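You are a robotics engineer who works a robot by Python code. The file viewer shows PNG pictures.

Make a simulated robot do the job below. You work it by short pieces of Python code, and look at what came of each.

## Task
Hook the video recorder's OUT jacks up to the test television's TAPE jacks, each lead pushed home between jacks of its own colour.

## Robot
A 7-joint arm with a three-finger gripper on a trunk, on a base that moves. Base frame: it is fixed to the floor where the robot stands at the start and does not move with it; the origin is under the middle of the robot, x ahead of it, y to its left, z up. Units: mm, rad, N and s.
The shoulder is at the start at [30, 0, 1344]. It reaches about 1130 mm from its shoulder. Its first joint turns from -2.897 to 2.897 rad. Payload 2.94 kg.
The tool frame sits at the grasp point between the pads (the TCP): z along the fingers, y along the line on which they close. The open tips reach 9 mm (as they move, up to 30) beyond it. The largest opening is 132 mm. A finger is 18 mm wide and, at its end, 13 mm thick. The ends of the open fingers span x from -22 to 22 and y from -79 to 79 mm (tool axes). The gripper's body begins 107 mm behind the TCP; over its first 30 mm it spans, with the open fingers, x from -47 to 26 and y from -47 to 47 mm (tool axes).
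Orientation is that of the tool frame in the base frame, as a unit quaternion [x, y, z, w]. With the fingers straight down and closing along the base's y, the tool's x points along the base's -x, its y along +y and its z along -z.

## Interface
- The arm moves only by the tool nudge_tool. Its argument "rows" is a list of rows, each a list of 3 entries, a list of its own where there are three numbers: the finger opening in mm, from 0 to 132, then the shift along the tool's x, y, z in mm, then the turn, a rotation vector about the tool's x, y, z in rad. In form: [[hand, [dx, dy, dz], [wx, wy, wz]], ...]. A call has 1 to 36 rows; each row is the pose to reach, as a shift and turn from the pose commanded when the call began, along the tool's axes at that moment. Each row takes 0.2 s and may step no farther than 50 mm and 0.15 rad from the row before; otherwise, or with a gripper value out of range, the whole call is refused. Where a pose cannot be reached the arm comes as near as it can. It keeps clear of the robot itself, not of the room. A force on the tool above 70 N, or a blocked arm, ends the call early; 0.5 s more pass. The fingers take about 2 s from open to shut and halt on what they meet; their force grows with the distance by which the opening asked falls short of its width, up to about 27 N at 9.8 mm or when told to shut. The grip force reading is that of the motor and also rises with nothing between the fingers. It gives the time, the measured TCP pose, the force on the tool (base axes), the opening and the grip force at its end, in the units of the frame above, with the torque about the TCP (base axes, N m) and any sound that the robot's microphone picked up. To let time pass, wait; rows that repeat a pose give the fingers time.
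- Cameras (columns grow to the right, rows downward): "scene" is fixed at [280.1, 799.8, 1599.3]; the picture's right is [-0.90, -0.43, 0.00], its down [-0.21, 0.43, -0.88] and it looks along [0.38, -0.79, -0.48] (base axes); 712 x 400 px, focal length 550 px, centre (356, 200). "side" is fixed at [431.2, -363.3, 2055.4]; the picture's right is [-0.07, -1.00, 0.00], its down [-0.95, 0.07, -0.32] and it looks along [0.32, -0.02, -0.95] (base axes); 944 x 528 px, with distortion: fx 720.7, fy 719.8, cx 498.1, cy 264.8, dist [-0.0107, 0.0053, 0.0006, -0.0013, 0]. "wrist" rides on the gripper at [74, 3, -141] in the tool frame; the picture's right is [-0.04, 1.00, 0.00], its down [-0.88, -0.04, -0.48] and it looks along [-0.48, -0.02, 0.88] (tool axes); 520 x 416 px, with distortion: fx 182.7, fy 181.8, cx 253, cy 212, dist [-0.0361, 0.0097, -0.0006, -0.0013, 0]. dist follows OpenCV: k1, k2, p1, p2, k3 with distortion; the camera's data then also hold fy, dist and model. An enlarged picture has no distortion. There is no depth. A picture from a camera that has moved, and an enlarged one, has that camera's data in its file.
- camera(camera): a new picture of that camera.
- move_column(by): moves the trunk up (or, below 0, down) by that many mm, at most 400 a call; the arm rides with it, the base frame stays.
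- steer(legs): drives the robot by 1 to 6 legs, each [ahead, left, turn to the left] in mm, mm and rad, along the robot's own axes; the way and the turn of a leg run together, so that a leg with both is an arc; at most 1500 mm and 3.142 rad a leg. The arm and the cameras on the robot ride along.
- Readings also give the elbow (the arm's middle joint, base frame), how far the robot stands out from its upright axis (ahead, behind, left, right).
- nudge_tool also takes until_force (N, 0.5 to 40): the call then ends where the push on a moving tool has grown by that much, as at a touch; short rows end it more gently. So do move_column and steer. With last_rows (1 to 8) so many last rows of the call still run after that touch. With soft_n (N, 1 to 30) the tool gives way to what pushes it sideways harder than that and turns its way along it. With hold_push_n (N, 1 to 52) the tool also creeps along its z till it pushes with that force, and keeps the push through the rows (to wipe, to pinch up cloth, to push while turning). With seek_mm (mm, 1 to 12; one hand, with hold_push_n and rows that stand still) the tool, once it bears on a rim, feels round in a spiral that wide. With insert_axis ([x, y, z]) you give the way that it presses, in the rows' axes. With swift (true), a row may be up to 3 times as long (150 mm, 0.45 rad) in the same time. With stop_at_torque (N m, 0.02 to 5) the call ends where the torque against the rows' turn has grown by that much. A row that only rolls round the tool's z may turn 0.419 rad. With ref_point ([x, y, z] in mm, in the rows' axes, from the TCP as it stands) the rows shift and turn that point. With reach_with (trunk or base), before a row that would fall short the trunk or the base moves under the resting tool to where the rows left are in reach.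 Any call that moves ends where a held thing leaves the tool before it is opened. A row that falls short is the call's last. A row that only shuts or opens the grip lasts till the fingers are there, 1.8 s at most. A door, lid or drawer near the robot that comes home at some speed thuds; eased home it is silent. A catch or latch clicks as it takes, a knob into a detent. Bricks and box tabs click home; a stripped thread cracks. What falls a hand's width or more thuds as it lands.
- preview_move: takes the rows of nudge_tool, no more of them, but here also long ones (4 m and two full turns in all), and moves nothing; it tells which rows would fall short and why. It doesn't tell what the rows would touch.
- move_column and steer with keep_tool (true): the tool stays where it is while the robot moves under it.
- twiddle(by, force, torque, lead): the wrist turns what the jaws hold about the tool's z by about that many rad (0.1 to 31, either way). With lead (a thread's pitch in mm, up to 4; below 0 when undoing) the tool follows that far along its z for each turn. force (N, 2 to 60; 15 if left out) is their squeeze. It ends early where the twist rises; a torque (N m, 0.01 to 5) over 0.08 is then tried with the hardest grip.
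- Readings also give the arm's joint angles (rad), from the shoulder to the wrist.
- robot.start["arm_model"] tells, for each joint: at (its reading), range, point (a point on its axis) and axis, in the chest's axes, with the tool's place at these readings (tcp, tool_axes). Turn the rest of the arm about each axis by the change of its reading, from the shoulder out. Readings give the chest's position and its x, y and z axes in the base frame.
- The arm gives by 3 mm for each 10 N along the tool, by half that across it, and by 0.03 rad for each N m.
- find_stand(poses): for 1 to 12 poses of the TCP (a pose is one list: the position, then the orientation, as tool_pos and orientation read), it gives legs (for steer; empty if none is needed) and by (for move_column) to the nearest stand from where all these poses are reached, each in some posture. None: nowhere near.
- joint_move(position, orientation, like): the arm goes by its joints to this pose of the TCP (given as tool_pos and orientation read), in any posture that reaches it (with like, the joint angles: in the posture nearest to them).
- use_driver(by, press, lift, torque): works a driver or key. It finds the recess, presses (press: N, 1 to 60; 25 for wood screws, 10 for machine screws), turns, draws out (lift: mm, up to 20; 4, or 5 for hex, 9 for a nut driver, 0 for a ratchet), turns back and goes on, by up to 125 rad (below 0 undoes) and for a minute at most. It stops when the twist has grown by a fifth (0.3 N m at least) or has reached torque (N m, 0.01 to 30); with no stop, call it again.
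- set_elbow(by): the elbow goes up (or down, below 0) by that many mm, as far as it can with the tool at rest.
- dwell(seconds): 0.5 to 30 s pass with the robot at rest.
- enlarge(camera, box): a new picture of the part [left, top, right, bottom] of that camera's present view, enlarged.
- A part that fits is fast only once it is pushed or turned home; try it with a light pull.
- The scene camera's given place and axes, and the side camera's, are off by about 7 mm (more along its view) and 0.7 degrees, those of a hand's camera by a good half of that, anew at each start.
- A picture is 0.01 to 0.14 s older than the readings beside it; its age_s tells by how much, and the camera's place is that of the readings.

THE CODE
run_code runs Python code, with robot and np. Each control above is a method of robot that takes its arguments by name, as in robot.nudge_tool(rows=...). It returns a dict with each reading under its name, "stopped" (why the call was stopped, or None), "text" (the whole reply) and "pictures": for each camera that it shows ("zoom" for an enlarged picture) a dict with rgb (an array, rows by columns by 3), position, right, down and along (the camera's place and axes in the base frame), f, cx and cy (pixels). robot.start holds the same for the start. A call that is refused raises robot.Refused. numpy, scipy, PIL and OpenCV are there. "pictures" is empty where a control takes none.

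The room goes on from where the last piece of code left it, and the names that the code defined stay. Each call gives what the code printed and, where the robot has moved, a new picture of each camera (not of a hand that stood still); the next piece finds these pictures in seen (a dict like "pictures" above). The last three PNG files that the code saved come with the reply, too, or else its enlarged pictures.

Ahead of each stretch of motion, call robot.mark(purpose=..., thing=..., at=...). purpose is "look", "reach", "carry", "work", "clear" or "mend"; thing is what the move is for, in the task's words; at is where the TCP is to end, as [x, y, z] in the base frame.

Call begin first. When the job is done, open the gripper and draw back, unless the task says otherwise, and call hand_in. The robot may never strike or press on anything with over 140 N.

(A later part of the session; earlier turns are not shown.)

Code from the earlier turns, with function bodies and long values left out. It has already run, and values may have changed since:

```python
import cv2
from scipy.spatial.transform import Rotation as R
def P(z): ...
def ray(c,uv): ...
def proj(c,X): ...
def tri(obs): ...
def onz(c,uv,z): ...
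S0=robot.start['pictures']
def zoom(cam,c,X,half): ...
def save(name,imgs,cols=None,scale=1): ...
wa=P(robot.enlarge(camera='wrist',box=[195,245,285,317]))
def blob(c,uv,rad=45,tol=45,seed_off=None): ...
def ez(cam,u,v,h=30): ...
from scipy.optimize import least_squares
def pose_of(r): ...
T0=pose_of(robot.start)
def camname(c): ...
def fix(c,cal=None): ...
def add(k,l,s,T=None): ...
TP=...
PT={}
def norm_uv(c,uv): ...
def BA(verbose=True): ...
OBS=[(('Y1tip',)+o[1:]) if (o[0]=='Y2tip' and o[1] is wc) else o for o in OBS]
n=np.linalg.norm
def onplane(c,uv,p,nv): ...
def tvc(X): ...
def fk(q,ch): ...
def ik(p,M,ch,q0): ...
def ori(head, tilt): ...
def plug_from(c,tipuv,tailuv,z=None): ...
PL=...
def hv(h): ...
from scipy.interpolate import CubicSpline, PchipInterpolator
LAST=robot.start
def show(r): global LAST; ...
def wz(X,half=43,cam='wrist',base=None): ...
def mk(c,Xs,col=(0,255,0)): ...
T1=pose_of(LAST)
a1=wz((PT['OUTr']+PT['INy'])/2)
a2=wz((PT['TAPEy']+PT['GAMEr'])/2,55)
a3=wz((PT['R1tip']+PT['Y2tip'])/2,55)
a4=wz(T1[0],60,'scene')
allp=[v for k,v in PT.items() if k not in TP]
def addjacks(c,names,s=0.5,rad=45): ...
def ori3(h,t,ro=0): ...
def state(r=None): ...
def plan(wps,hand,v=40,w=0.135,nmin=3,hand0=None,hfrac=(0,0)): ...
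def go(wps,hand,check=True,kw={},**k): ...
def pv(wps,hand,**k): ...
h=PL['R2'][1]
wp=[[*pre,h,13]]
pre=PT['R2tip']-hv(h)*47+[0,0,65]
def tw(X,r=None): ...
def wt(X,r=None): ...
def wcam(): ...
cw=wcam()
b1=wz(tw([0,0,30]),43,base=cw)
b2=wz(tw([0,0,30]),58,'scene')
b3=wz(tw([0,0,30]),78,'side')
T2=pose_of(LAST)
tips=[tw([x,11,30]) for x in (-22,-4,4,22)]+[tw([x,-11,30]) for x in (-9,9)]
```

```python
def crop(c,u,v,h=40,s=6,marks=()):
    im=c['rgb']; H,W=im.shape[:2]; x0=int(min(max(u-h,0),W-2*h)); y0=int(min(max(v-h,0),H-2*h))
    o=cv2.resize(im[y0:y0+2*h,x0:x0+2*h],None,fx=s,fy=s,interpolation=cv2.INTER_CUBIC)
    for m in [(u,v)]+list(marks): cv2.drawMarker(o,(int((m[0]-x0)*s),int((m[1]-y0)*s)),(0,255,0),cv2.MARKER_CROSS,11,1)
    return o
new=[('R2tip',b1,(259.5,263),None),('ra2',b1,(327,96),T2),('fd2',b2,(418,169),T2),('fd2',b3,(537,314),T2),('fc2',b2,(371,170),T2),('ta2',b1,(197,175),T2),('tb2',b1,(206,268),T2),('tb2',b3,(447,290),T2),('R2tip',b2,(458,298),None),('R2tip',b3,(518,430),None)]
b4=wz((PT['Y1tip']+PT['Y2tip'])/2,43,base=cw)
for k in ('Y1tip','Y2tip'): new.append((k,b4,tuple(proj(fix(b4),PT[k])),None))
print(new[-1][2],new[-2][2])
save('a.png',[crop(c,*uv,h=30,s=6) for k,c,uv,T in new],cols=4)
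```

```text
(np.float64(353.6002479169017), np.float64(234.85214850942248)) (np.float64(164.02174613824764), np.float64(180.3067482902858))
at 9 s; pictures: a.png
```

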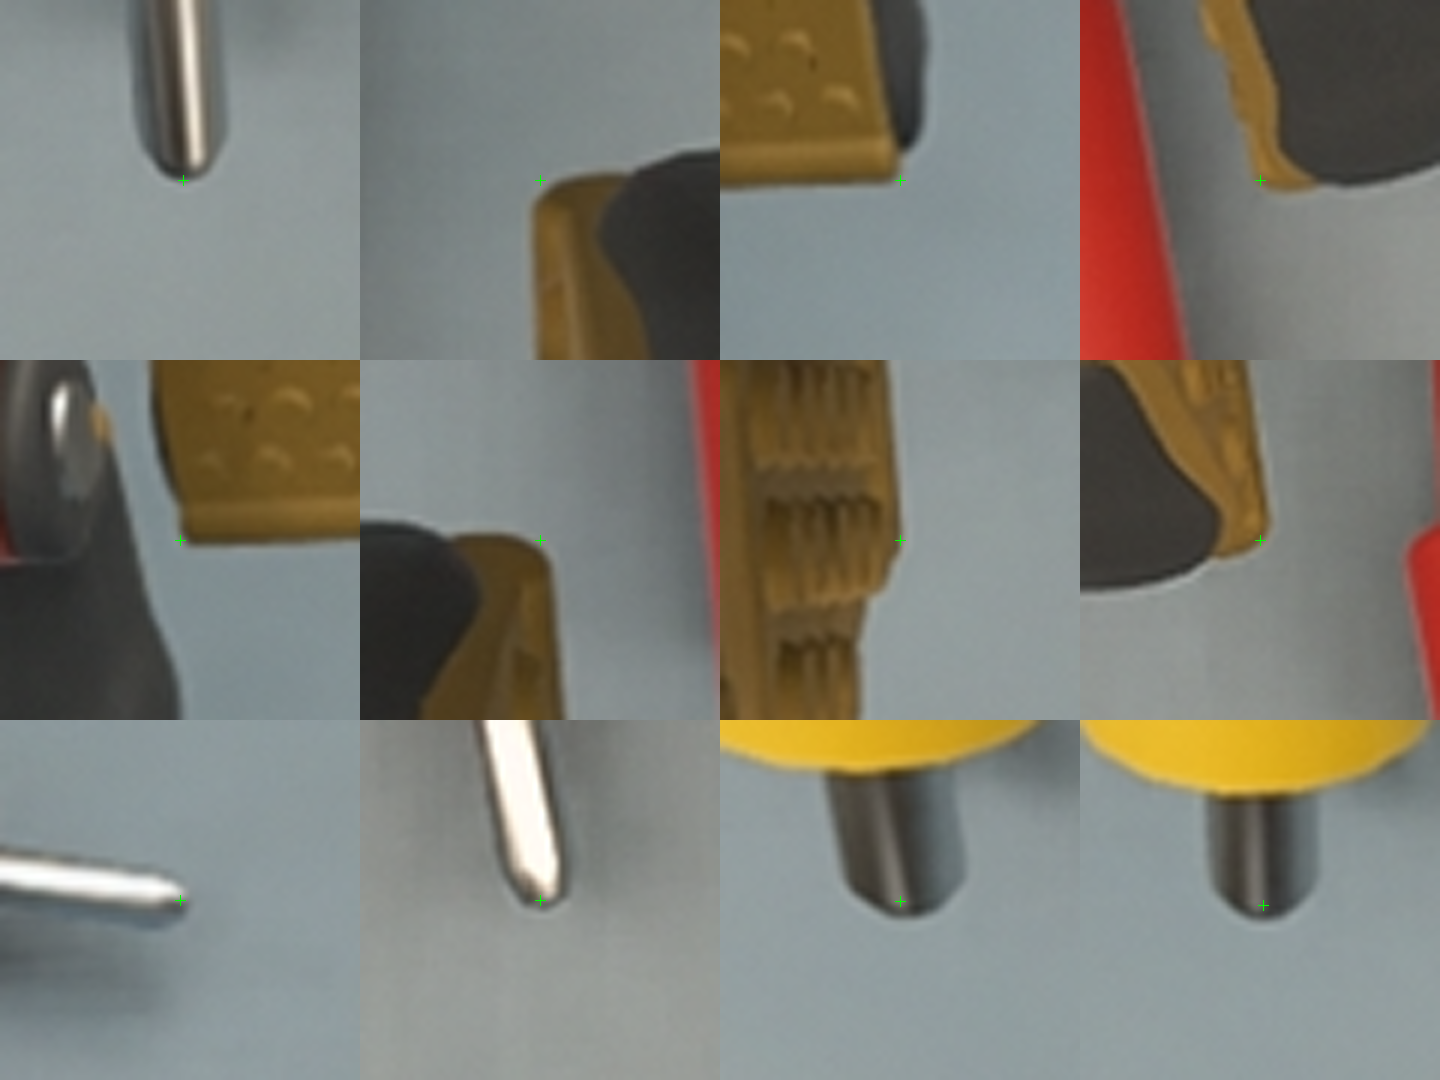

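```python
for k,c,uv,T in new: add(k,[(c,uv)],1.5 if T is not None else 1.0,T)
S3=np.array([.5,.7,4])
TP.update({'ra2':((22,11.2,28),S3),'fd2':((-22,11.2,28),S3),'fc2':((-4,11.2,28),S3),'ta2':((9,-11.2,28),S3),'tb2':((-9,-11.2,28),S3)})
BA()
print(LAST['text'])
```

```text
scene [-0.19  0.49  0.36] [-3.43  1.15 -8.45] sd [0.08 0.06 0.05] [1.52 1.84 1.86]
side [0.15 0.25 0.22] [-1.63 -0.19  3.05] sd [0.14 0.09 0.05] [1.88 2.98 1.21]
wrist [ 0.16  0.18 -0.08] [ 4.55 -2.52 -4.39] sd [0.05 0.04 0.04] [0.38 0.42 0.73]
GAMEr [ 526.66 -762.29  891.98] [0.46 0.46 0.95] [0.3  0.12 0.42]
GAMEw [ 534.54 -733.41  891.98] [0.44 0.43 0.95] [0.37 0.18 0.55]
GAMEy [ 542.46 -704.36  891.97] [0.43 0.41 0.95] [0.73 0.12 0.44]
INr [ 801.61 -395.21  891.52] [0.33 0.26 0.92] [0.68 0.3  0.44 0.4 ]
INw [ 796.97 -424.69  891.53] [0.33 0.26 0.92] [0.26 0.32 0.35 0.44]
INy [ 792.34 -454.3   891.54] [0.33 0.27 0.93] [0.37 0.33 0.34 0.35]
OUTr [ 783.03 -513.63  891.55] [0.34 0.28 0.93] [0.48 0.36 0.22 0.29]
OUTw [ 778.36 -543.22  891.55] [0.35 0.29 0.93] [0.32 0.26 0.11 0.27]
OUTy [ 773.74 -572.8   891.55] [0.36 0.31 0.93] [0.39 0.25 0.17 0.28]
R1tip [ 591.02 -171.38  855.37] [0.48 0.53 0.89] [0.63 0.48 0.53]
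R2tip [ 597.16 -210.28  856.  ] [0.32 0.31 0.77] [0.47 0.63 1.24 0.8  2.35 0.95 1.24]
TAPEr [ 492.58 -887.39  892.01] [0.54 0.58 0.95] [0.5  0.17 1.6  0.74]
TAPEw [ 500.46 -858.43  892.01] [0.52 0.55 0.95] [0.54 0.08 1.21 0.64]
TAPEy [ 508.31 -829.65  892.  ] [0.5  0.52 0.95] [0.32 0.36 1.32 0.49]
W1tip [1085.77   -1.02  855.31] [0.83 0.78 0.94] [0.5  0.43]
W2tip [1088.64  -40.49  855.25] [0.83 0.75 0.95] [0.42 0.31]
Y1tip [565.58  37.82 854.88] [0.41 0.69 0.77] [0.66 0.65 0.57 0.85 0.89]
Y2tip [551.17   1.82 854.9 ] [0.44 0.65 0.78] [0.5  0.36 1.47 1.03]
e1 [-11.3   76.91   8.94] [0.82 1.45 0.97] [0.43]
e2 [14.57 77.01  9.14] [0.82 1.45 0.98] [0.4]
fa [22.15 66.75  8.79] [0.58 0.6  0.93] [0.35]
fb [ 4.57 66.74  9.01] [0.66 0.6  0.91] [0.45]
fc [-3.6  67.01  8.87] [0.68 0.62 0.9 ] [0.52]
fc2 [-4.23 11.38 26.44] [0.42 0.68 1.08] [0.57]
fd [-20.56  66.67   9.54] [0.85 0.62 0.94] [0.85]
fd2 [-21.87  13.06  27.56] [0.37 0.46 0.95] [1.08 1.35]
lab1 [ 832.69 -471.85  941.61] [0.65 0.52 1.25] [1.22 0.53 0.26]
lab2 [ 814.94 -589.16  941.29] [0.64 0.58 1.27] [0.76 0.22 0.17]
ra2 [21.94 12.67 26.04] [0.47 0.36 1.78] [0.52]
rail [1150.13   98.18  850.  ] [1.2  1.01 1.5 ] [0.33 0.21]
ta [  9.32 -65.8    9.24] [0.7  0.7  0.92] [0.32]
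ta2 [ 8.81 -9.49 26.93] [0.49 0.41 1.55] [0.61]
tabFR [  425.12 -1016.56   848.5 ] [0.84 1.5  1.98] [0.28 0.09 0.2 ]
tb [ -9.36 -66.01   8.79] [0.75 0.7  0.9 ] [0.31]
tb2 [-9.06 -9.33 27.51] [0.29 0.34 0.89] [0.35 0.43]
tvBL [ 811.12 -723.52 1157.6 ] [1.56 1.67 2.99] [0.35 0.13]
tvFL [ 556.37 -655.91 1155.91] [0.93 1.23 2.21] [0.29 0.1 ]
vBL [1087.98 -294.79  940.98] [1.02 0.72 1.38] [0.32 0.09]
vBR [1032.84 -647.15  941.04] [1.04 0.82 1.47] [0.3  0.07]
cost 37.99734270648129 102
clock: 8.8
tool_pos: [646.2, -204.9, 923.1]
orientation: [0.991, 0.073, -0.114, 0.009]
ft_force: [0.7, 1.1, 0.0]
moment: [-0.03, -0.01, -0.02]
gripper_width: 22.3
grasp_force: 0.1
joint angles: [0.232, 0.442, 0.902, 1.419, -0.154, 0.593, 2.894]
elbow: [513.2, -150.9, 1553.7]
joints allow a turn about the tool's z of: [0.0, -5.934]
trunk travel left (down, up): [-408.0, 132.0]
robot x, y, heading: [171.7, -75.4, -0.005]
stands out: [604.0, 302.0, 270.0, 270.0]
chest position: [177.6, -75.9, 1342.7]
chest axes: [[1.0, -0.0044, -0.0046], [0.0044, 1.0, 0.0001], [0.0046, -0.0001, 1.0]]
at 9 s; pictures: none, as the robot has not moved
```

```python
ZA=855.5; ZT=849.5
tip,h,L=plug_from(b1,(259.5,263),(246,64),ZA); print(tip,h,L,wt(tip))
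h=-171.4
def lv(h): return hv(h+90)
g=tip-hv(h)*46.5-lv(h)*1.3; g[2]=ZT+4.95+26*0.974-0.7
print(g)
rows,S=plan([[*(g+[0,0,4]),h,13]],17,v=12)
p,M=pose_of(LAST)
for dz in (2.7,1.6,0.7,0): rows.append([17.,[float(x) for x in M.T@(g+[0,0,dz]-p)],rows[-1][2]])
r=show(robot.nudge_tool(rows=rows,until_force=5))
def look(X=None,marks=()):
    global cw,b1,b2,b3
    X=tw([-15,0,27]) if X is None else X
    cw=wcam(); b1=wz(X,43,base=cw); b2=wz(X,58,'scene'); b3=wz(X,78,'side')
    save('a.png',[mk(b1,marks),mk(b2,marks)[:,96:616],mk(b3,marks)[50:470,212:732]],cols=3,scale=1.25)
look()
```

```text
[ 596.23 -209.98  855.5 ] -171.92221215653166 50.829993619887446 [-33.51  -2.38  77.23]
[ 642.02 -201.74  879.07]
stop stopped in row 9: the force on the tool changed by as much as was asked; the commanded pose now lies on the row's line, as far along as the tool got | pos [ 641.7 -203.1  883.4] head -171.14 tilt 12.88 roll -0.19 F [-1.9, 1.8, 2.1] M [0.0, 0.04, 0.0] w 16.7 g 0.1 q [0.23, 0.515, 0.927, 1.377, -0.162, 0.532, 2.902] t 11.7
    joints allow a turn about the tool's z of: [0.0, -5.934]
    stopped in row 9: the force on the tool changed by as much as was asked; the commanded pose now lies on the row's line, as far along as the tool got
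at 12 s; pictures: scene, wrist, side, a.png
```

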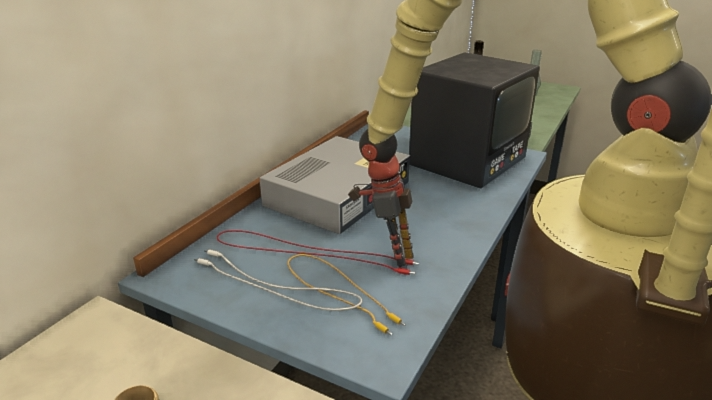

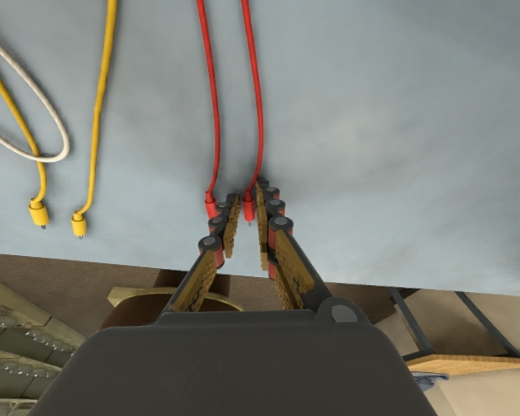

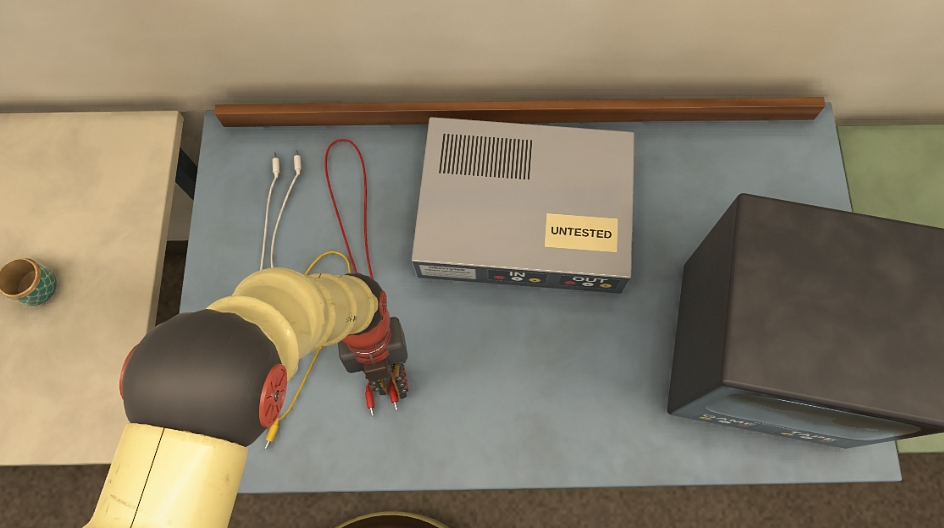

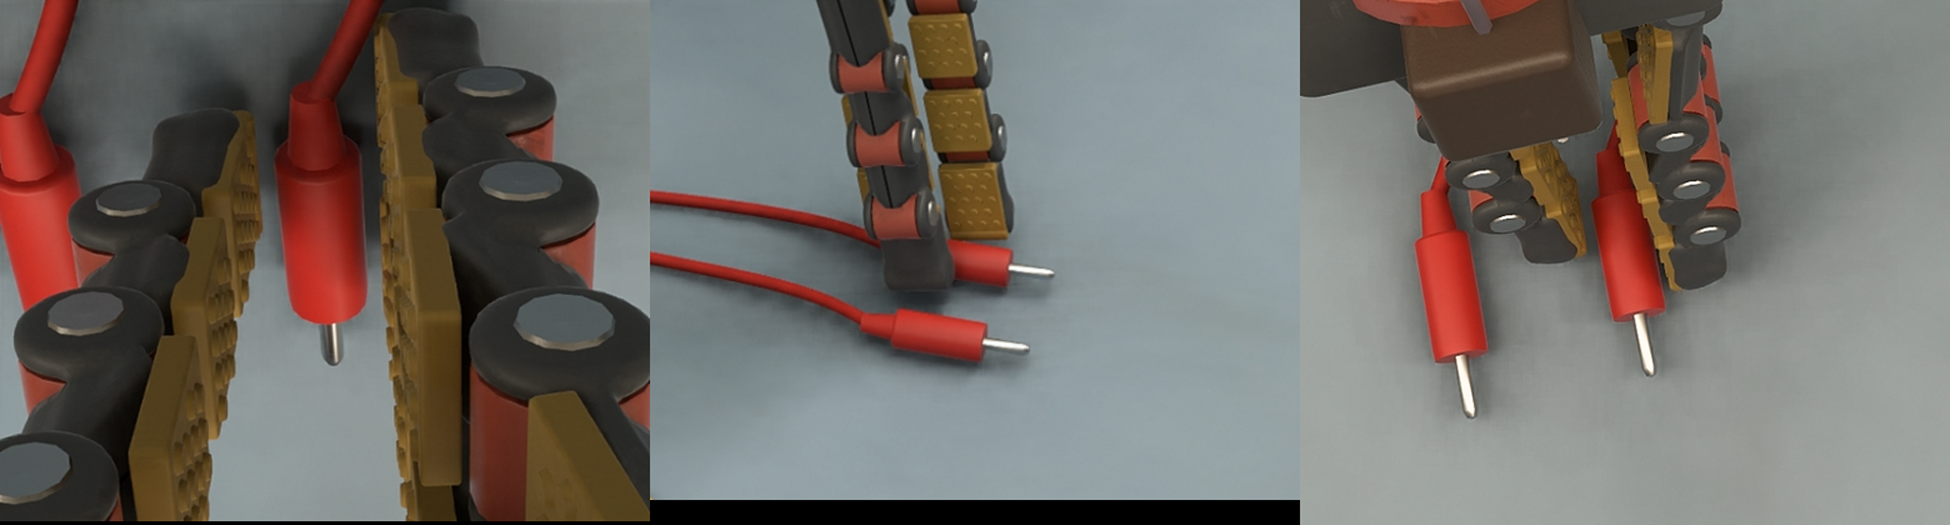

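```python
def big(c,box,s=4,marks=(),grid=20):
    x0,y0,x1,y1=box; o=cv2.resize(c['rgb'][y0:y1,x0:x1],None,fx=s,fy=s,interpolation=cv2.INTER_CUBIC)
    for x in range(-(-x0//grid)*grid,x1,grid): cv2.line(o,((x-x0)*s,0),((x-x0)*s,8),(255,255,0)); cv2.putText(o,str(x),((x-x0)*s-12,20),0,0.4,(255,255,0))
    for y in range(-(-y0//grid)*grid,y1,grid): cv2.line(o,(0,(y-y0)*s),(8,(y-y0)*s),(255,255,0)); cv2.putText(o,str(y),(10,(y-y0)*s+4),0,0.4,(255,255,0))
    for X in marks:
        u,v=proj(fix(c),X); cv2.drawMarker(o,(int((u-x0)*s),int((v-y0)*s)),(0,255,0),cv2.MARKER_CROSS,11,1)
    return o
tips=[tw([x,9.9,27]) for x in (-22,-4,4,22)]+[tw([x,-6.8,27]) for x in (-9,9)]+[PT['R2tip']]
save('a.png',[big(b1,(160,0,360,310),3,tips),big(b2,(260,110,440,260),5,tips),big(b3,(400,160,560,360),4,tips)])
print(LAST['chest position'],LAST['chest axes'])
for r_ in (robot.start,LAST):
    p_,M_=fk(np.array(r_['joint angles']),np.zeros(3)); print(np.array(r_['chest position'])+np.array(r_['chest axes']).T@p_-r_['tool_pos'])
```

```text
[177.3, -75.8, 1342.7] [[1.0, -0.0044, -0.0045], [0.0044, 1.0, 0.0001], [0.0045, -0.0001, 1.0]]
[-2.54  4.42  2.36]
[-2.7   2.35  1.83]
at 12 s; pictures: none, as the robot has not moved
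```

View /workdir/runs/start0/a.png

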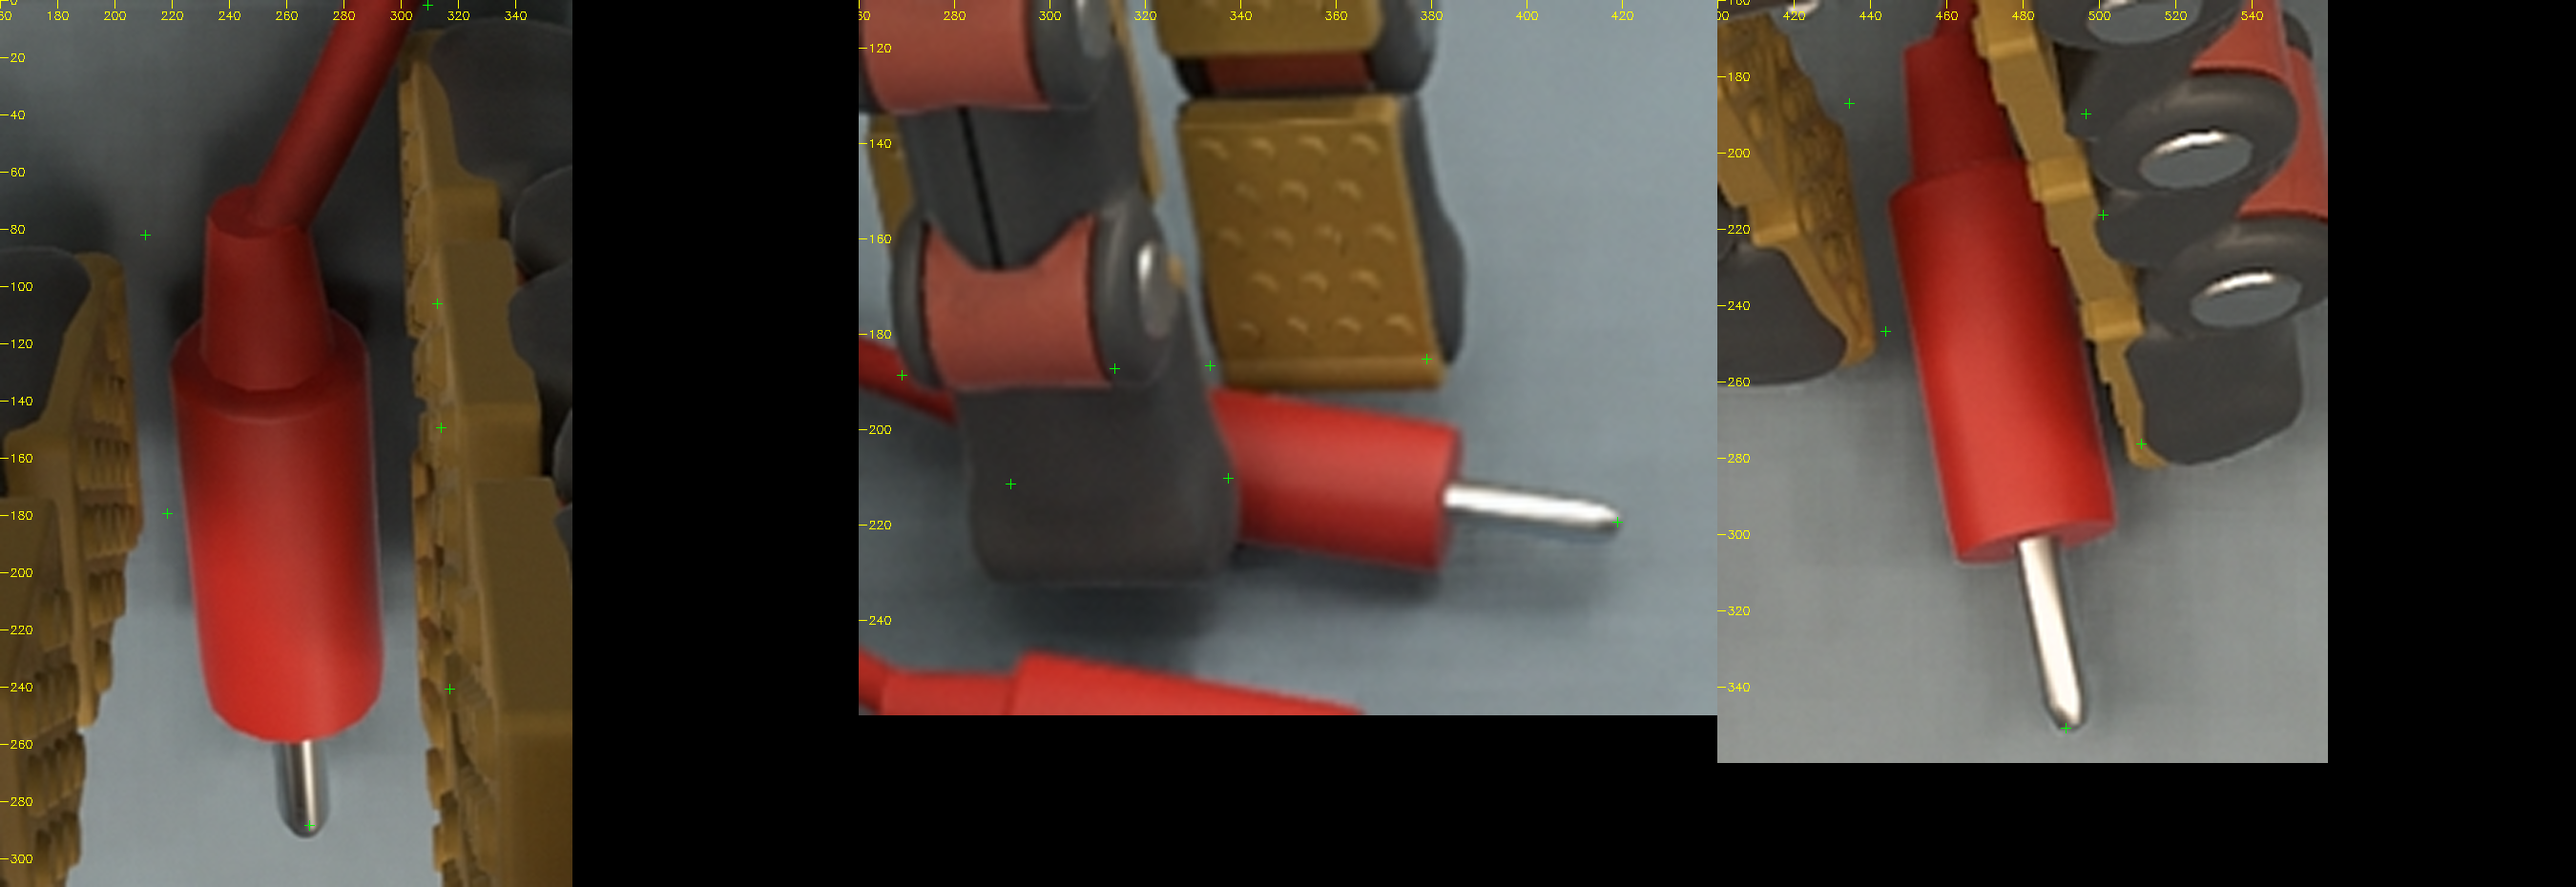

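```python
T3=pose_of(LAST)
wc2=[o[1] for o in OBS if o[0]=='ra2'][0]
for c,T in ((wa,T0),(a1,T1),(wc2,T2),(b1,T3),(cw,T3),(seen['wrist'],T3)):
    print(T[1].T@(c['position']-T[0]),np.round(T[1].T@c['along']*100,2),np.round(T[1].T@c['right']*100,2),c['f'],c['cx'],c['cy'])
print(norm_uv(wc2,(327,96))*1000,norm_uv(b1,(300,11))*1000,norm_uv(wc2,(197,175))*1000,norm_uv(b1,(203,89))*1000)
rr=robot.camera(camera='wrist'); print(rr['text'])
```

```text
[  75.6    3.6 -141.2] [-47.39  -2.09  88.03] [-4.33 99.91  0.04] 1032.4 333.9 -187.6
[  74.79    2.43 -140.95] [-47.45  -2.28  87.99] [-4.63 99.9   0.09] 1093.6 226.1 11.8
[  74.06    4.5  -142.03] [-47.45  -1.93  88.01] [-4.17 99.91 -0.06] 1097.7 294.1 289.8
[  72.35    2.69 -139.55] [-47.49  -2.01  87.98] [-4.54 99.89 -0.17] 1099.1 283.3 204.1
[  72.35    2.69 -139.55] [-47.49  -2.01  87.98] [-4.54 99.89 -0.17] 182.7 253.0 212.0
[  72.35    2.69 -139.55] [-47.49  -2.01  87.98] [-4.54 99.89 -0.17] 182.7 253.0 212.0
[  29.97 -176.55] [  15.19 -175.69] [ -88.46 -104.58] [ -73.06 -104.72]
taken
at 12 s; pictures: none, as the robot has not moved
```

```python
def cm(c):
    M=np.stack([c['right'],c['down'],c['along']],1); U,_,Vt=np.linalg.svd(M); return U@Vt
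prs=[(wa,T0),(a1,T1),(wc2,T2),(b1,T3)]
MC=R.from_matrix([T[1].T@cm(c) for c,T in prs]).mean().as_matrix(); PC=np.array([74.1,3.2,-141.0])
def pose_cam(c):
    M=cm(c)@MC.T; return (np.array(c['position'])-M@PC,M)
mp={id(T):pose_cam(c) for c,T in prs}
OBS=[o[:4]+(mp.get(id(o[4]),o[4]),) if o[4] is not None else o for o in OBS]
T3c=pose_cam(b1)
for k,c,uv,T in [('R2tip',b1,(266.5,292.5),None),('ra3',b1,(300,11),T3c),('ta3',b1,(203,89),T3c),('tb3',b1,(210,183),T3c),('fd3',b2,(383,191),T3c),('fc3',b2,(336.5,191.5),T3c),('fd3',b3,(509,281),T3c),('tb3',b3,(441,252),T3c)]: add(k,[(c,uv)],1.5 if T is not None else 1.0,T)
TP.update({'ra3':((22,8.4,28),S3),'fd3':((-22,8.4,28),S3),'fc3':((-4,8.4,28),S3),'ta3':((9,-8.4,28),S3),'tb3':((-9,-8.4,28),S3)})
BA([k for k in TP]+['R2tip','R1tip','OUTr','TAPEr','rail','Y1tip'])
print(T3c[0])
for k in ('ra3','fd3','fc3','ta3','tb3'): print(k,T3c[0]+T3c[1]@PT[k])
```

```text
scene [-0.18  0.47  0.35] [-2.71  1.84 -8.19] sd [0.08 0.06 0.05] [1.48 1.83 1.68]
side [0.16 0.25 0.2 ] [-1.85  0.67  3.81] sd [0.14 0.08 0.05] [1.78 2.94 1.08]
wrist [ 0.15  0.15 -0.1 ] [ 4.91 -3.07 -3.89] sd [0.05 0.03 0.04] [0.29 0.38 0.68]
OUTr [ 782.68 -513.46  891.21] [0.33 0.27 0.86] [0.54 0.39 0.22 0.33]
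R1tip [ 590.7  -171.46  854.8 ] [0.45 0.49 0.84] [0.74 0.51 0.46]
R2tip [ 596.84 -210.35  855.55] [0.29 0.22 0.68] [0.44 0.6  1.19 0.86 0.76 0.86 1.1  1.78]
TAPEr [ 492.46 -887.12  891.76] [0.52 0.54 0.9 ] [0.57 0.1  1.5  0.72]
Y1tip [565.39  37.8  854.17] [0.39 0.59 0.71] [1.08 1.03 0.5  0.69 1.17]
e1 [-12.47  77.06   9.26] [0.76 1.45 0.97] [0.17]
e2 [13.39 77.15  9.48] [0.76 1.45 0.98] [0.19]
fa [21.31 66.35  8.61] [0.59 0.57 0.94] [0.42]
fb [ 3.86 66.33  8.81] [0.63 0.57 0.9 ] [0.2]
fc [-4.25 66.59  8.64] [0.66 0.58 0.91] [0.37]
fc2 [-4.13 11.27 28.77] [0.41 0.67 1.01] [0.32]
fc3 [-3.89  8.35 27.09] [0.41 0.67 1.05] [0.27]
fd [-21.18  66.3    9.39] [0.76 0.58 0.9 ] [0.52]
fd2 [-22.    11.66  29.19] [0.36 0.37 0.9 ] [1.19 0.83]
fd3 [-21.56   9.1   27.61] [0.39 0.4  0.94] [0.8  1.58]
ra2 [22.01 11.55 28.1 ] [0.47 0.29 1.73] [0.17]
ra3 [22.    8.91 28.  ] [0.47 0.3  1.73] [0.24]
rail [1149.55   98.23  849.49] [1.16 0.92 1.46] [0.27 0.17]
ta [  8.75 -65.49   9.12] [0.68 0.71 0.91] [0.38]
ta2 [  8.96 -10.67  28.77] [0.47 0.34 1.48] [0.26]
ta3 [ 8.96 -7.81 28.56] [0.48 0.33 1.48] [0.28]
tb [ -9.84 -65.73   8.67] [0.79 0.7  0.91] [0.68]
tb2 [ -9.03 -10.7   29.57] [0.28 0.29 0.85] [0.48 0.32]
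tb3 [-8.35 -7.8  27.6 ] [0.31 0.29 0.87] [0.27 0.68]
cost 31.380751004128577 110
[ 639.57 -203.03  882.43]
ra3 [ 655.94 -209.45  850.2 ]
fd3 [ 614.1  -216.15  860.31]
fc3 [ 631.12 -212.74  856.88]
ta3 [ 640.69 -194.9   852.61]
tb3 [ 624.23 -197.47  857.4 ]
at 12 s; pictures: none, as the robot has not moved
```

```python
_pose_read=pose_of
def pose_of(r):
    return r['_pose'] if '_pose' in r else _pose_read(r)
_show=show
def show(r):
    global cw
    cw=wcam(); r['_pose']=pose_cam(cw); return _show(r)
LAST['_pose']=T3c
def rel(dlist,hand,**kw):
    p,M=pose_of(LAST); hs=hand if isinstance(hand,(list,tuple)) else [hand]*len(dlist)
    return show(robot.nudge_tool(rows=[[float(hd),[float(x) for x in M.T@np.array(d,float)],[0,0,0]] for d,hd in zip(dlist,hs)],**kw))
r=rel([[0,0,-0.2],[0,0,-0.5],[0,0,-0.8],[0,0,-0.8]],0)
look(tw([-8,0,28]))
```

```text
stop None | pos [ 641.18 -203.19  883.36] head -171.22 tilt 12.98 roll -0.24 F [0.0, 0.4, 0.1] M [0.02, 0.03, -0.01] w 11.3 g 26.6 q [0.229, 0.518, 0.925, 1.374, -0.161, 0.536, 2.902] t 13.2
    joints allow a turn about the tool's z of: [0.0, -5.934]
at 13 s; pictures: scene, wrist, side, a.png
```

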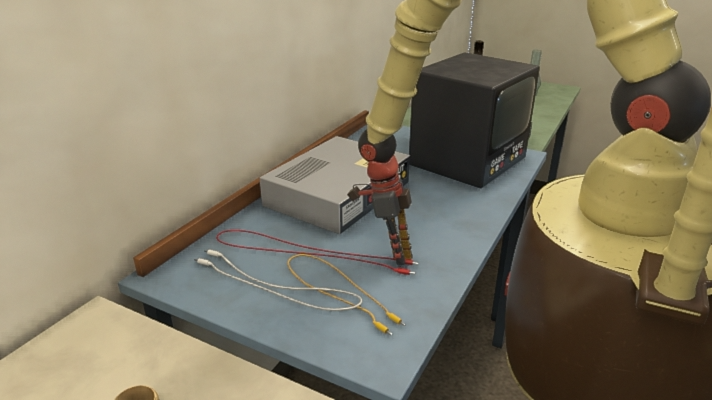

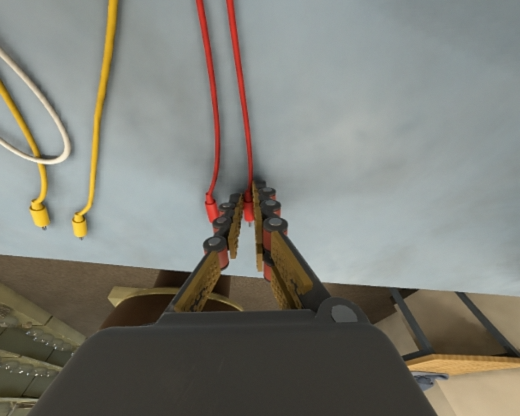

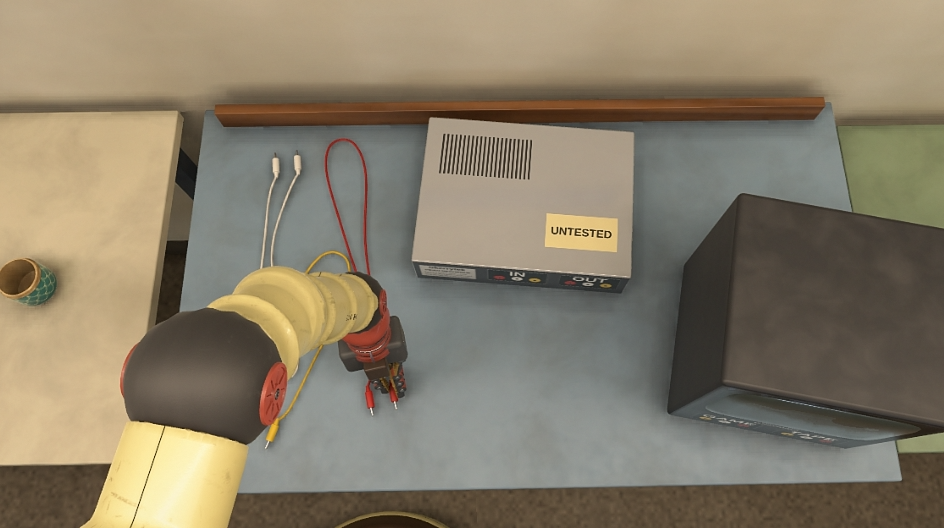

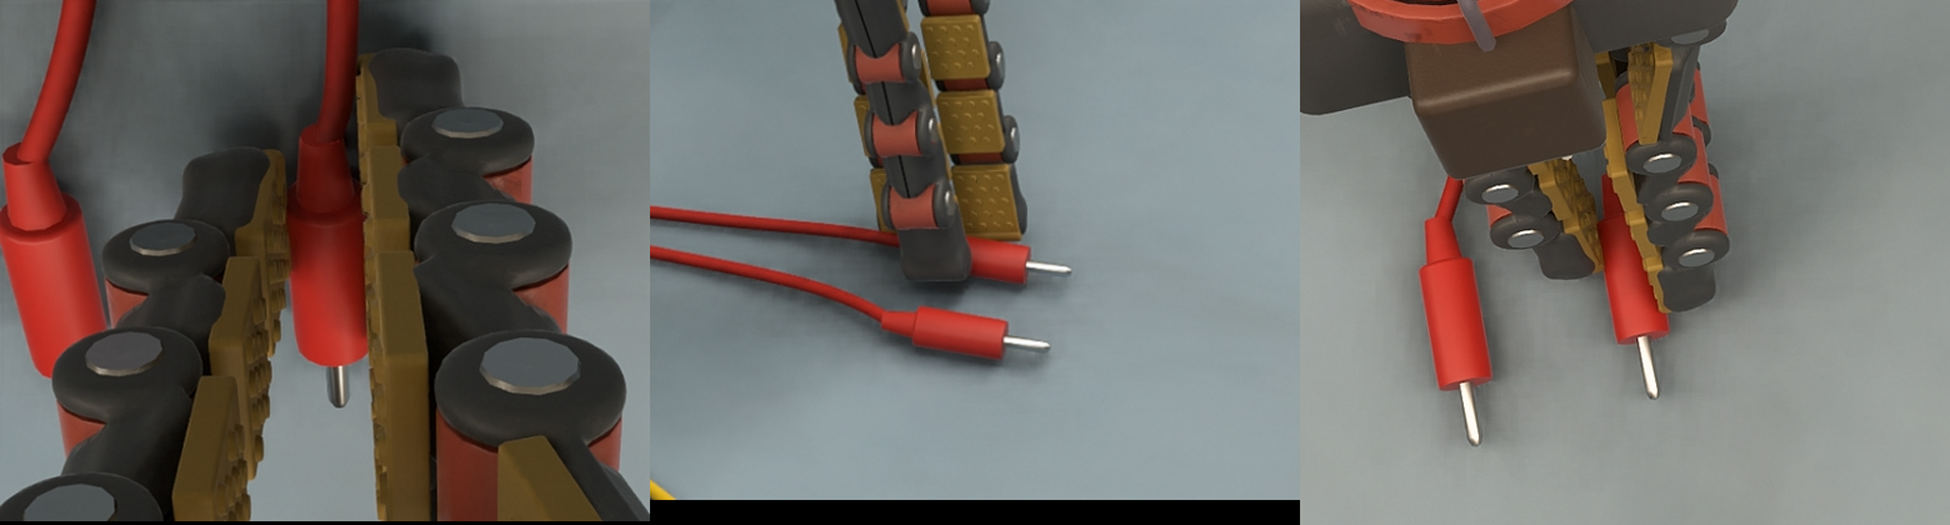

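```python
print(LAST['tool_pos'])
tips=[tw([x,6,28]) for x in (-22,-4,4,22)]+[tw([x,-5.3,28]) for x in (-9,9)]+[PT['R2tip']]
save('b.png',[big(b1,(180,20,360,340),2,tips),big(b2,(280,120,450,250),4,tips),big(b3,(410,200,560,380),4,tips)])
```

```text
[642.0, -202.4, 882.7]
at 13 s; pictures: none, as the robot has not moved
```

View /workdir/runs/start0/b.png

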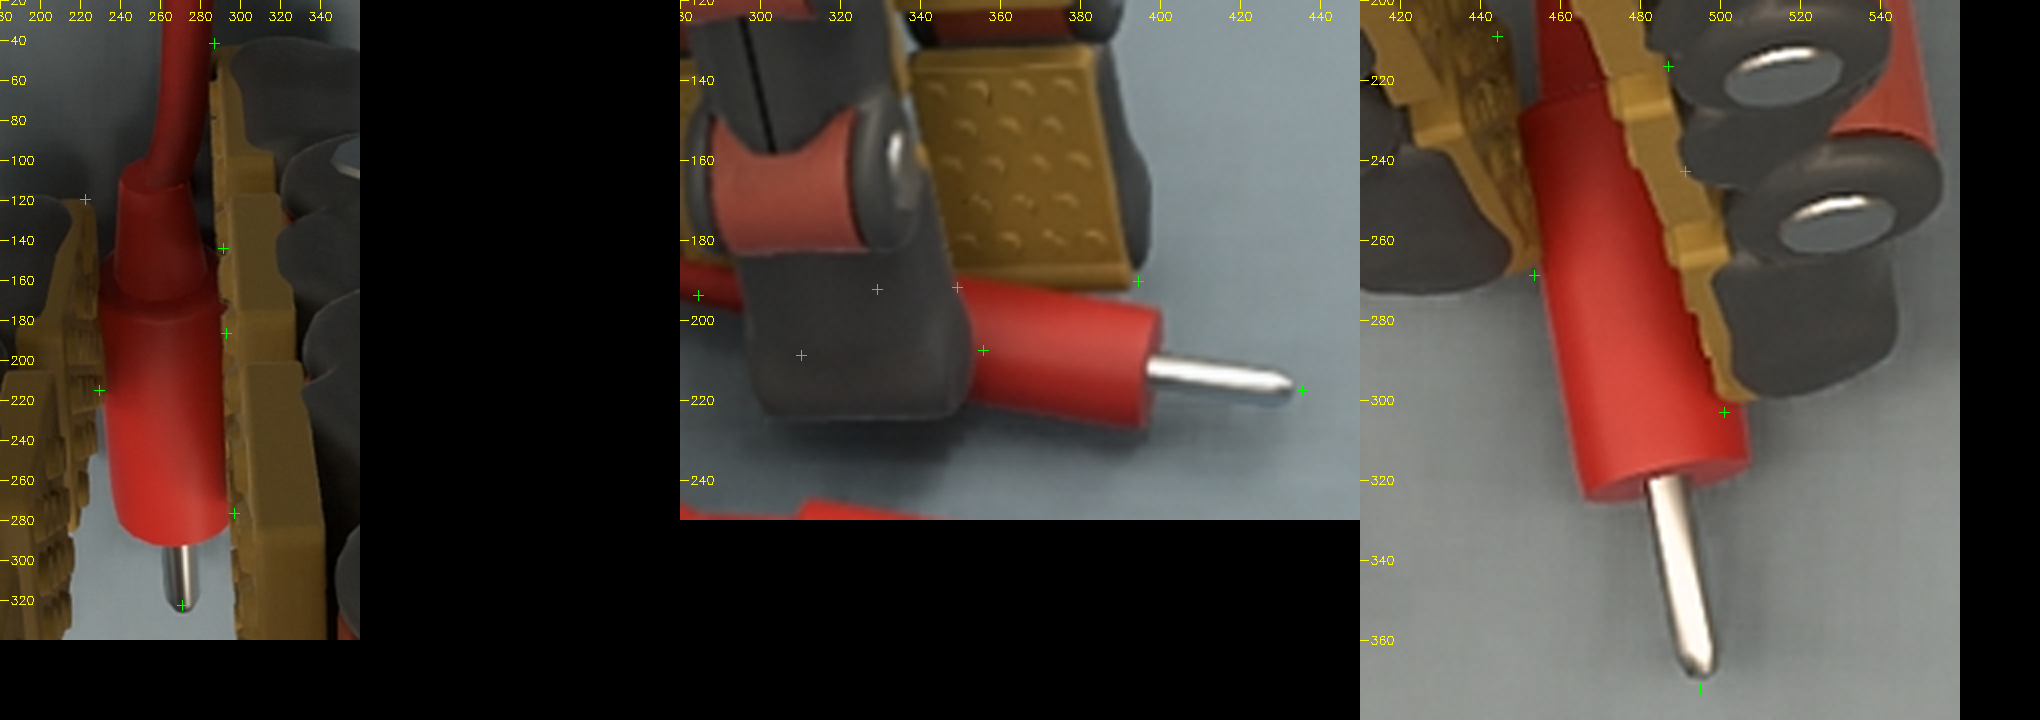

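```python
def show(r):
    global cw
    cw=wcam(); a=pose_cam(cw); b=_pose_read(r)
    r['_cam']=a; r['_pose']=((a[0]+b[0])/2,R.from_matrix([a[1],b[1]]).mean().as_matrix()); print('cam-read',a[0]-b[0]); return _show(r)
LAST['_pose']=((LAST['_pose'][0]+np.array(LAST['tool_pos']))/2,LAST['_pose'][1])
hV=-8.95; hT=-15.2
pre=PT['OUTr']-hv(hV)*(44.5+12)+[0,0,27.7]
robot.mark(purpose='carry',thing='red lead, to the recorder OUT red jack',at=[float(x) for x in pre+hv(hV)*12])
s=state()
wp=[[s[0]-3,s[1]-8,925,-165,13],[635,-350,960,-95,13],[*(pre-hv(hV)*30+[0,8,10]),hV-12,13],[*pre,hV,13]]
r=go(wp,0)
look(tw([-40,0,35]),[PT['OUTr'],PT['OUTw']])
```

```text
cam-read [-1.31 -1.16  0.11]
stop None | pos [ 727.55 -500.38  920.05] head -9.11 tilt 13.19 roll -0.05 F [-0.4, 0.1, -0.3] M [0.0, 0.01, 0.01] w 10.7 g 26.5 q [0.728, 0.97, 0.106, 1.618, 0.476, 0.276, -1.021] t 19.4
    joints allow a turn about the tool's z of: [4.014, -1.92]
at 19 s; pictures: scene, wrist, side, a.png
```

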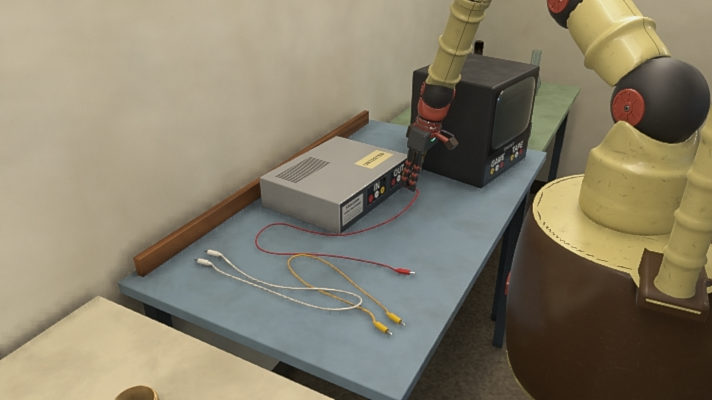

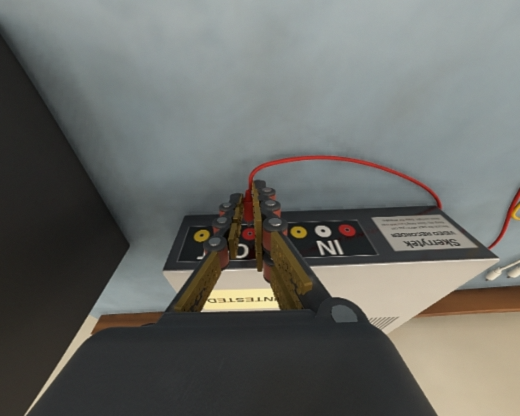

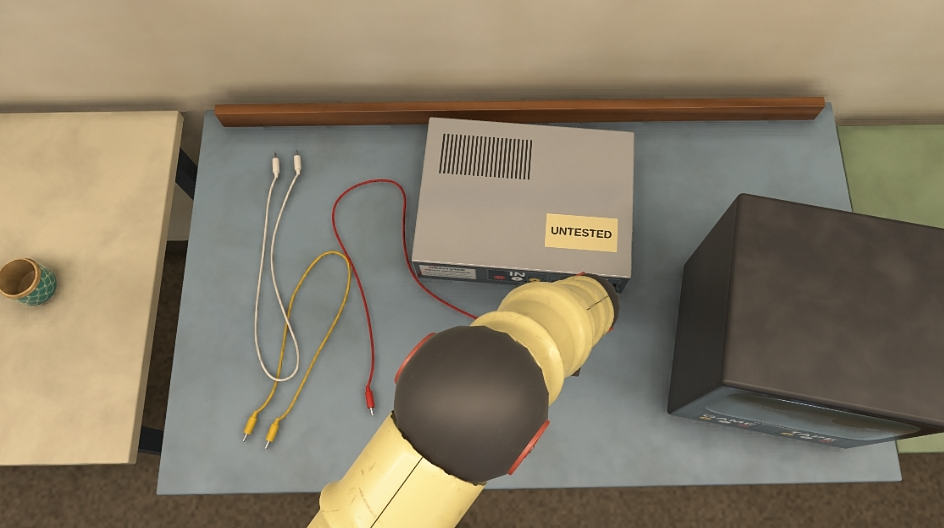

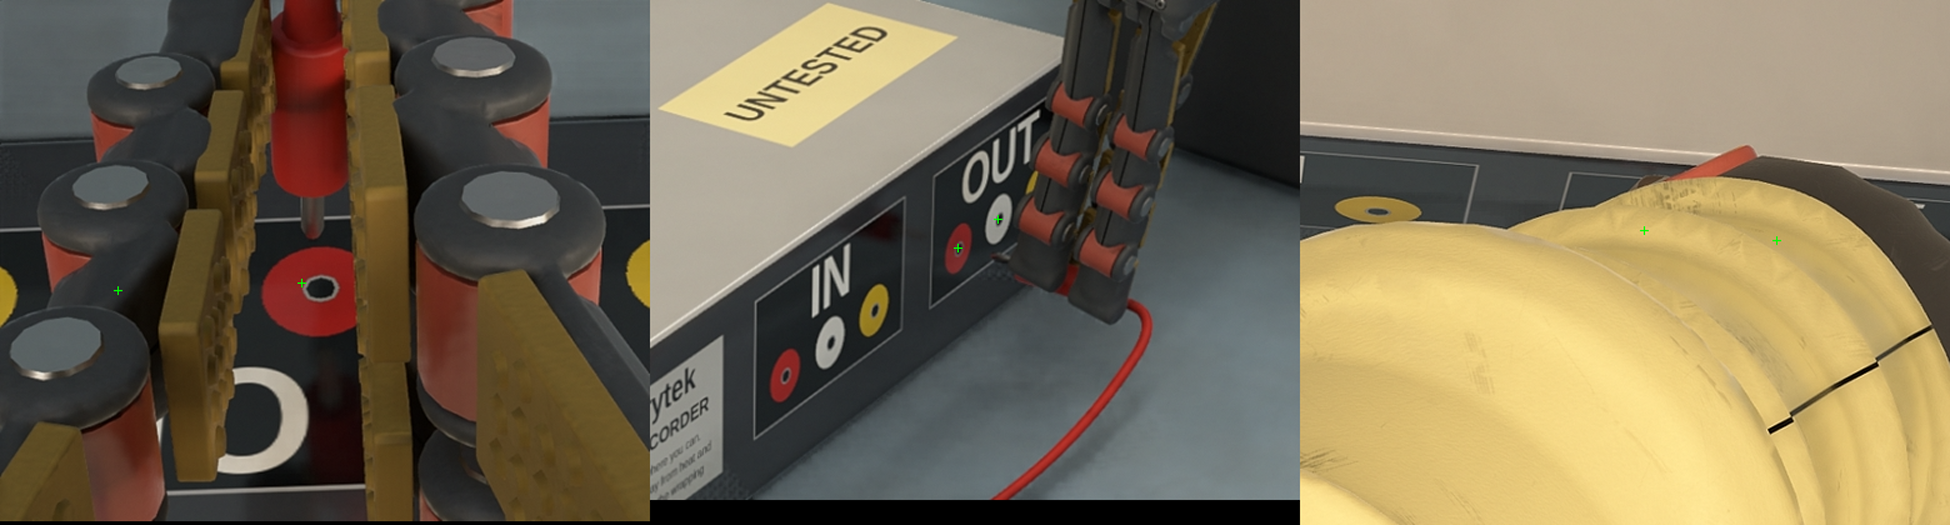

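```python
DP=np.zeros(6)
def fixp(c,dp=None):
    dp=DP if dp is None else dp
    f=fix(c)
    if camname(c)!='wrist': return f
    Rm=R.from_rotvec(dp[:3]).as_matrix(); p=pose_of(LAST)[0]
    f['position']=p+Rm@(f['position']-p)+dp[3:]
    for k in ('right','down','along'): f[k]=Rm@f[k]
    return f
def holefit(c,uv,rad=30):
    # centre of the dark hole near uv
    from scipy import ndimage as ni
    im=cv2.GaussianBlur(c['rgb'],(0,0),0.8).astype(float)[...,0]; H,W=im.shape
    u,v=int(uv[0]),int(uv[1]); x0,y0=max(0,u-rad-15),max(0,v-rad-15); sub=im[y0:v+rad+15,x0:u+rad+15]
    hi=np.percentile(sub,90); lo=np.percentile(sub,2)
    lab,nn=ni.label(sub<(hi*0.4+lo*0.6)); best=None
    for l in range(1,nn+1):
        ys,xs=np.nonzero(lab==l)
        if len(xs)<25 or len(xs)>900 or xs.min()==0 or ys.min()==0 or xs.max()==sub.shape[1]-1 or ys.max()==sub.shape[0]-1: continue
        q=np.array([xs.mean()+x0+.5,ys.mean()+y0+.5]); d=n(q-uv)
        if d<rad and (best is None or d<best[0]): best=(d,q,len(xs))
    return best
def locate(names,extra=()):
    global DP,LO
    LO=list(extra); ims=[]
    for k in names:
        c=wz(PT[k],43,base=cw); uv=proj(fix(c),PT[k]); b=holefit(c,uv)
        if b is None: print(k,'not seen'); continue
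        LO.append((PT[k],c,b[1])); ims.append(crop(c,*b[1],h=45,s=2))
    def f(dp): return np.r_[np.concatenate([(proj(fixp(c,dp),X)-uv)/0.7 for X,c,uv in LO]),dp/[.004,.004,.004,2,2,2]]
    s=least_squares(f,np.zeros(6),x_scale=[.004]*3+[2]*3); DP=s.x
    print('dp',np.degrees(DP[:3]),DP[3:],'res',s.fun[:-6]*0.7,'sd',np.sqrt(np.diag(np.linalg.inv(s.jac.T@s.jac)))[3:])
    return ims
def truepose():
    p,M=LAST['_cam']; Rm=R.from_rotvec(DP[:3]).as_matrix(); p0=pose_of(LAST)[0]
    return p0+Rm@(p-p0)+DP[3:],Rm@M
ims=locate(['OUTr','OUTy','INy','INw','INr'])
b0=wz(tw([-15,0,30]),43,base=cw)
save('c.png',ims)
save('b.png',[big(b0,(180,0,360,400),2),big(b2,(320,150,500,280),6)])
print(truepose()[0])
```

```text
dp [-0.09  0.02 -0.03] [-2.95 -2.5   1.  ] res [-0.42 -0.05 -0.01  0.1   0.26 -0.17  0.48  0.04 -0.39  0.05] sd [0.22 0.26 0.3 ]
[ 723.94 -503.46  921.1 ]
at 19 s; pictures: c.png
```

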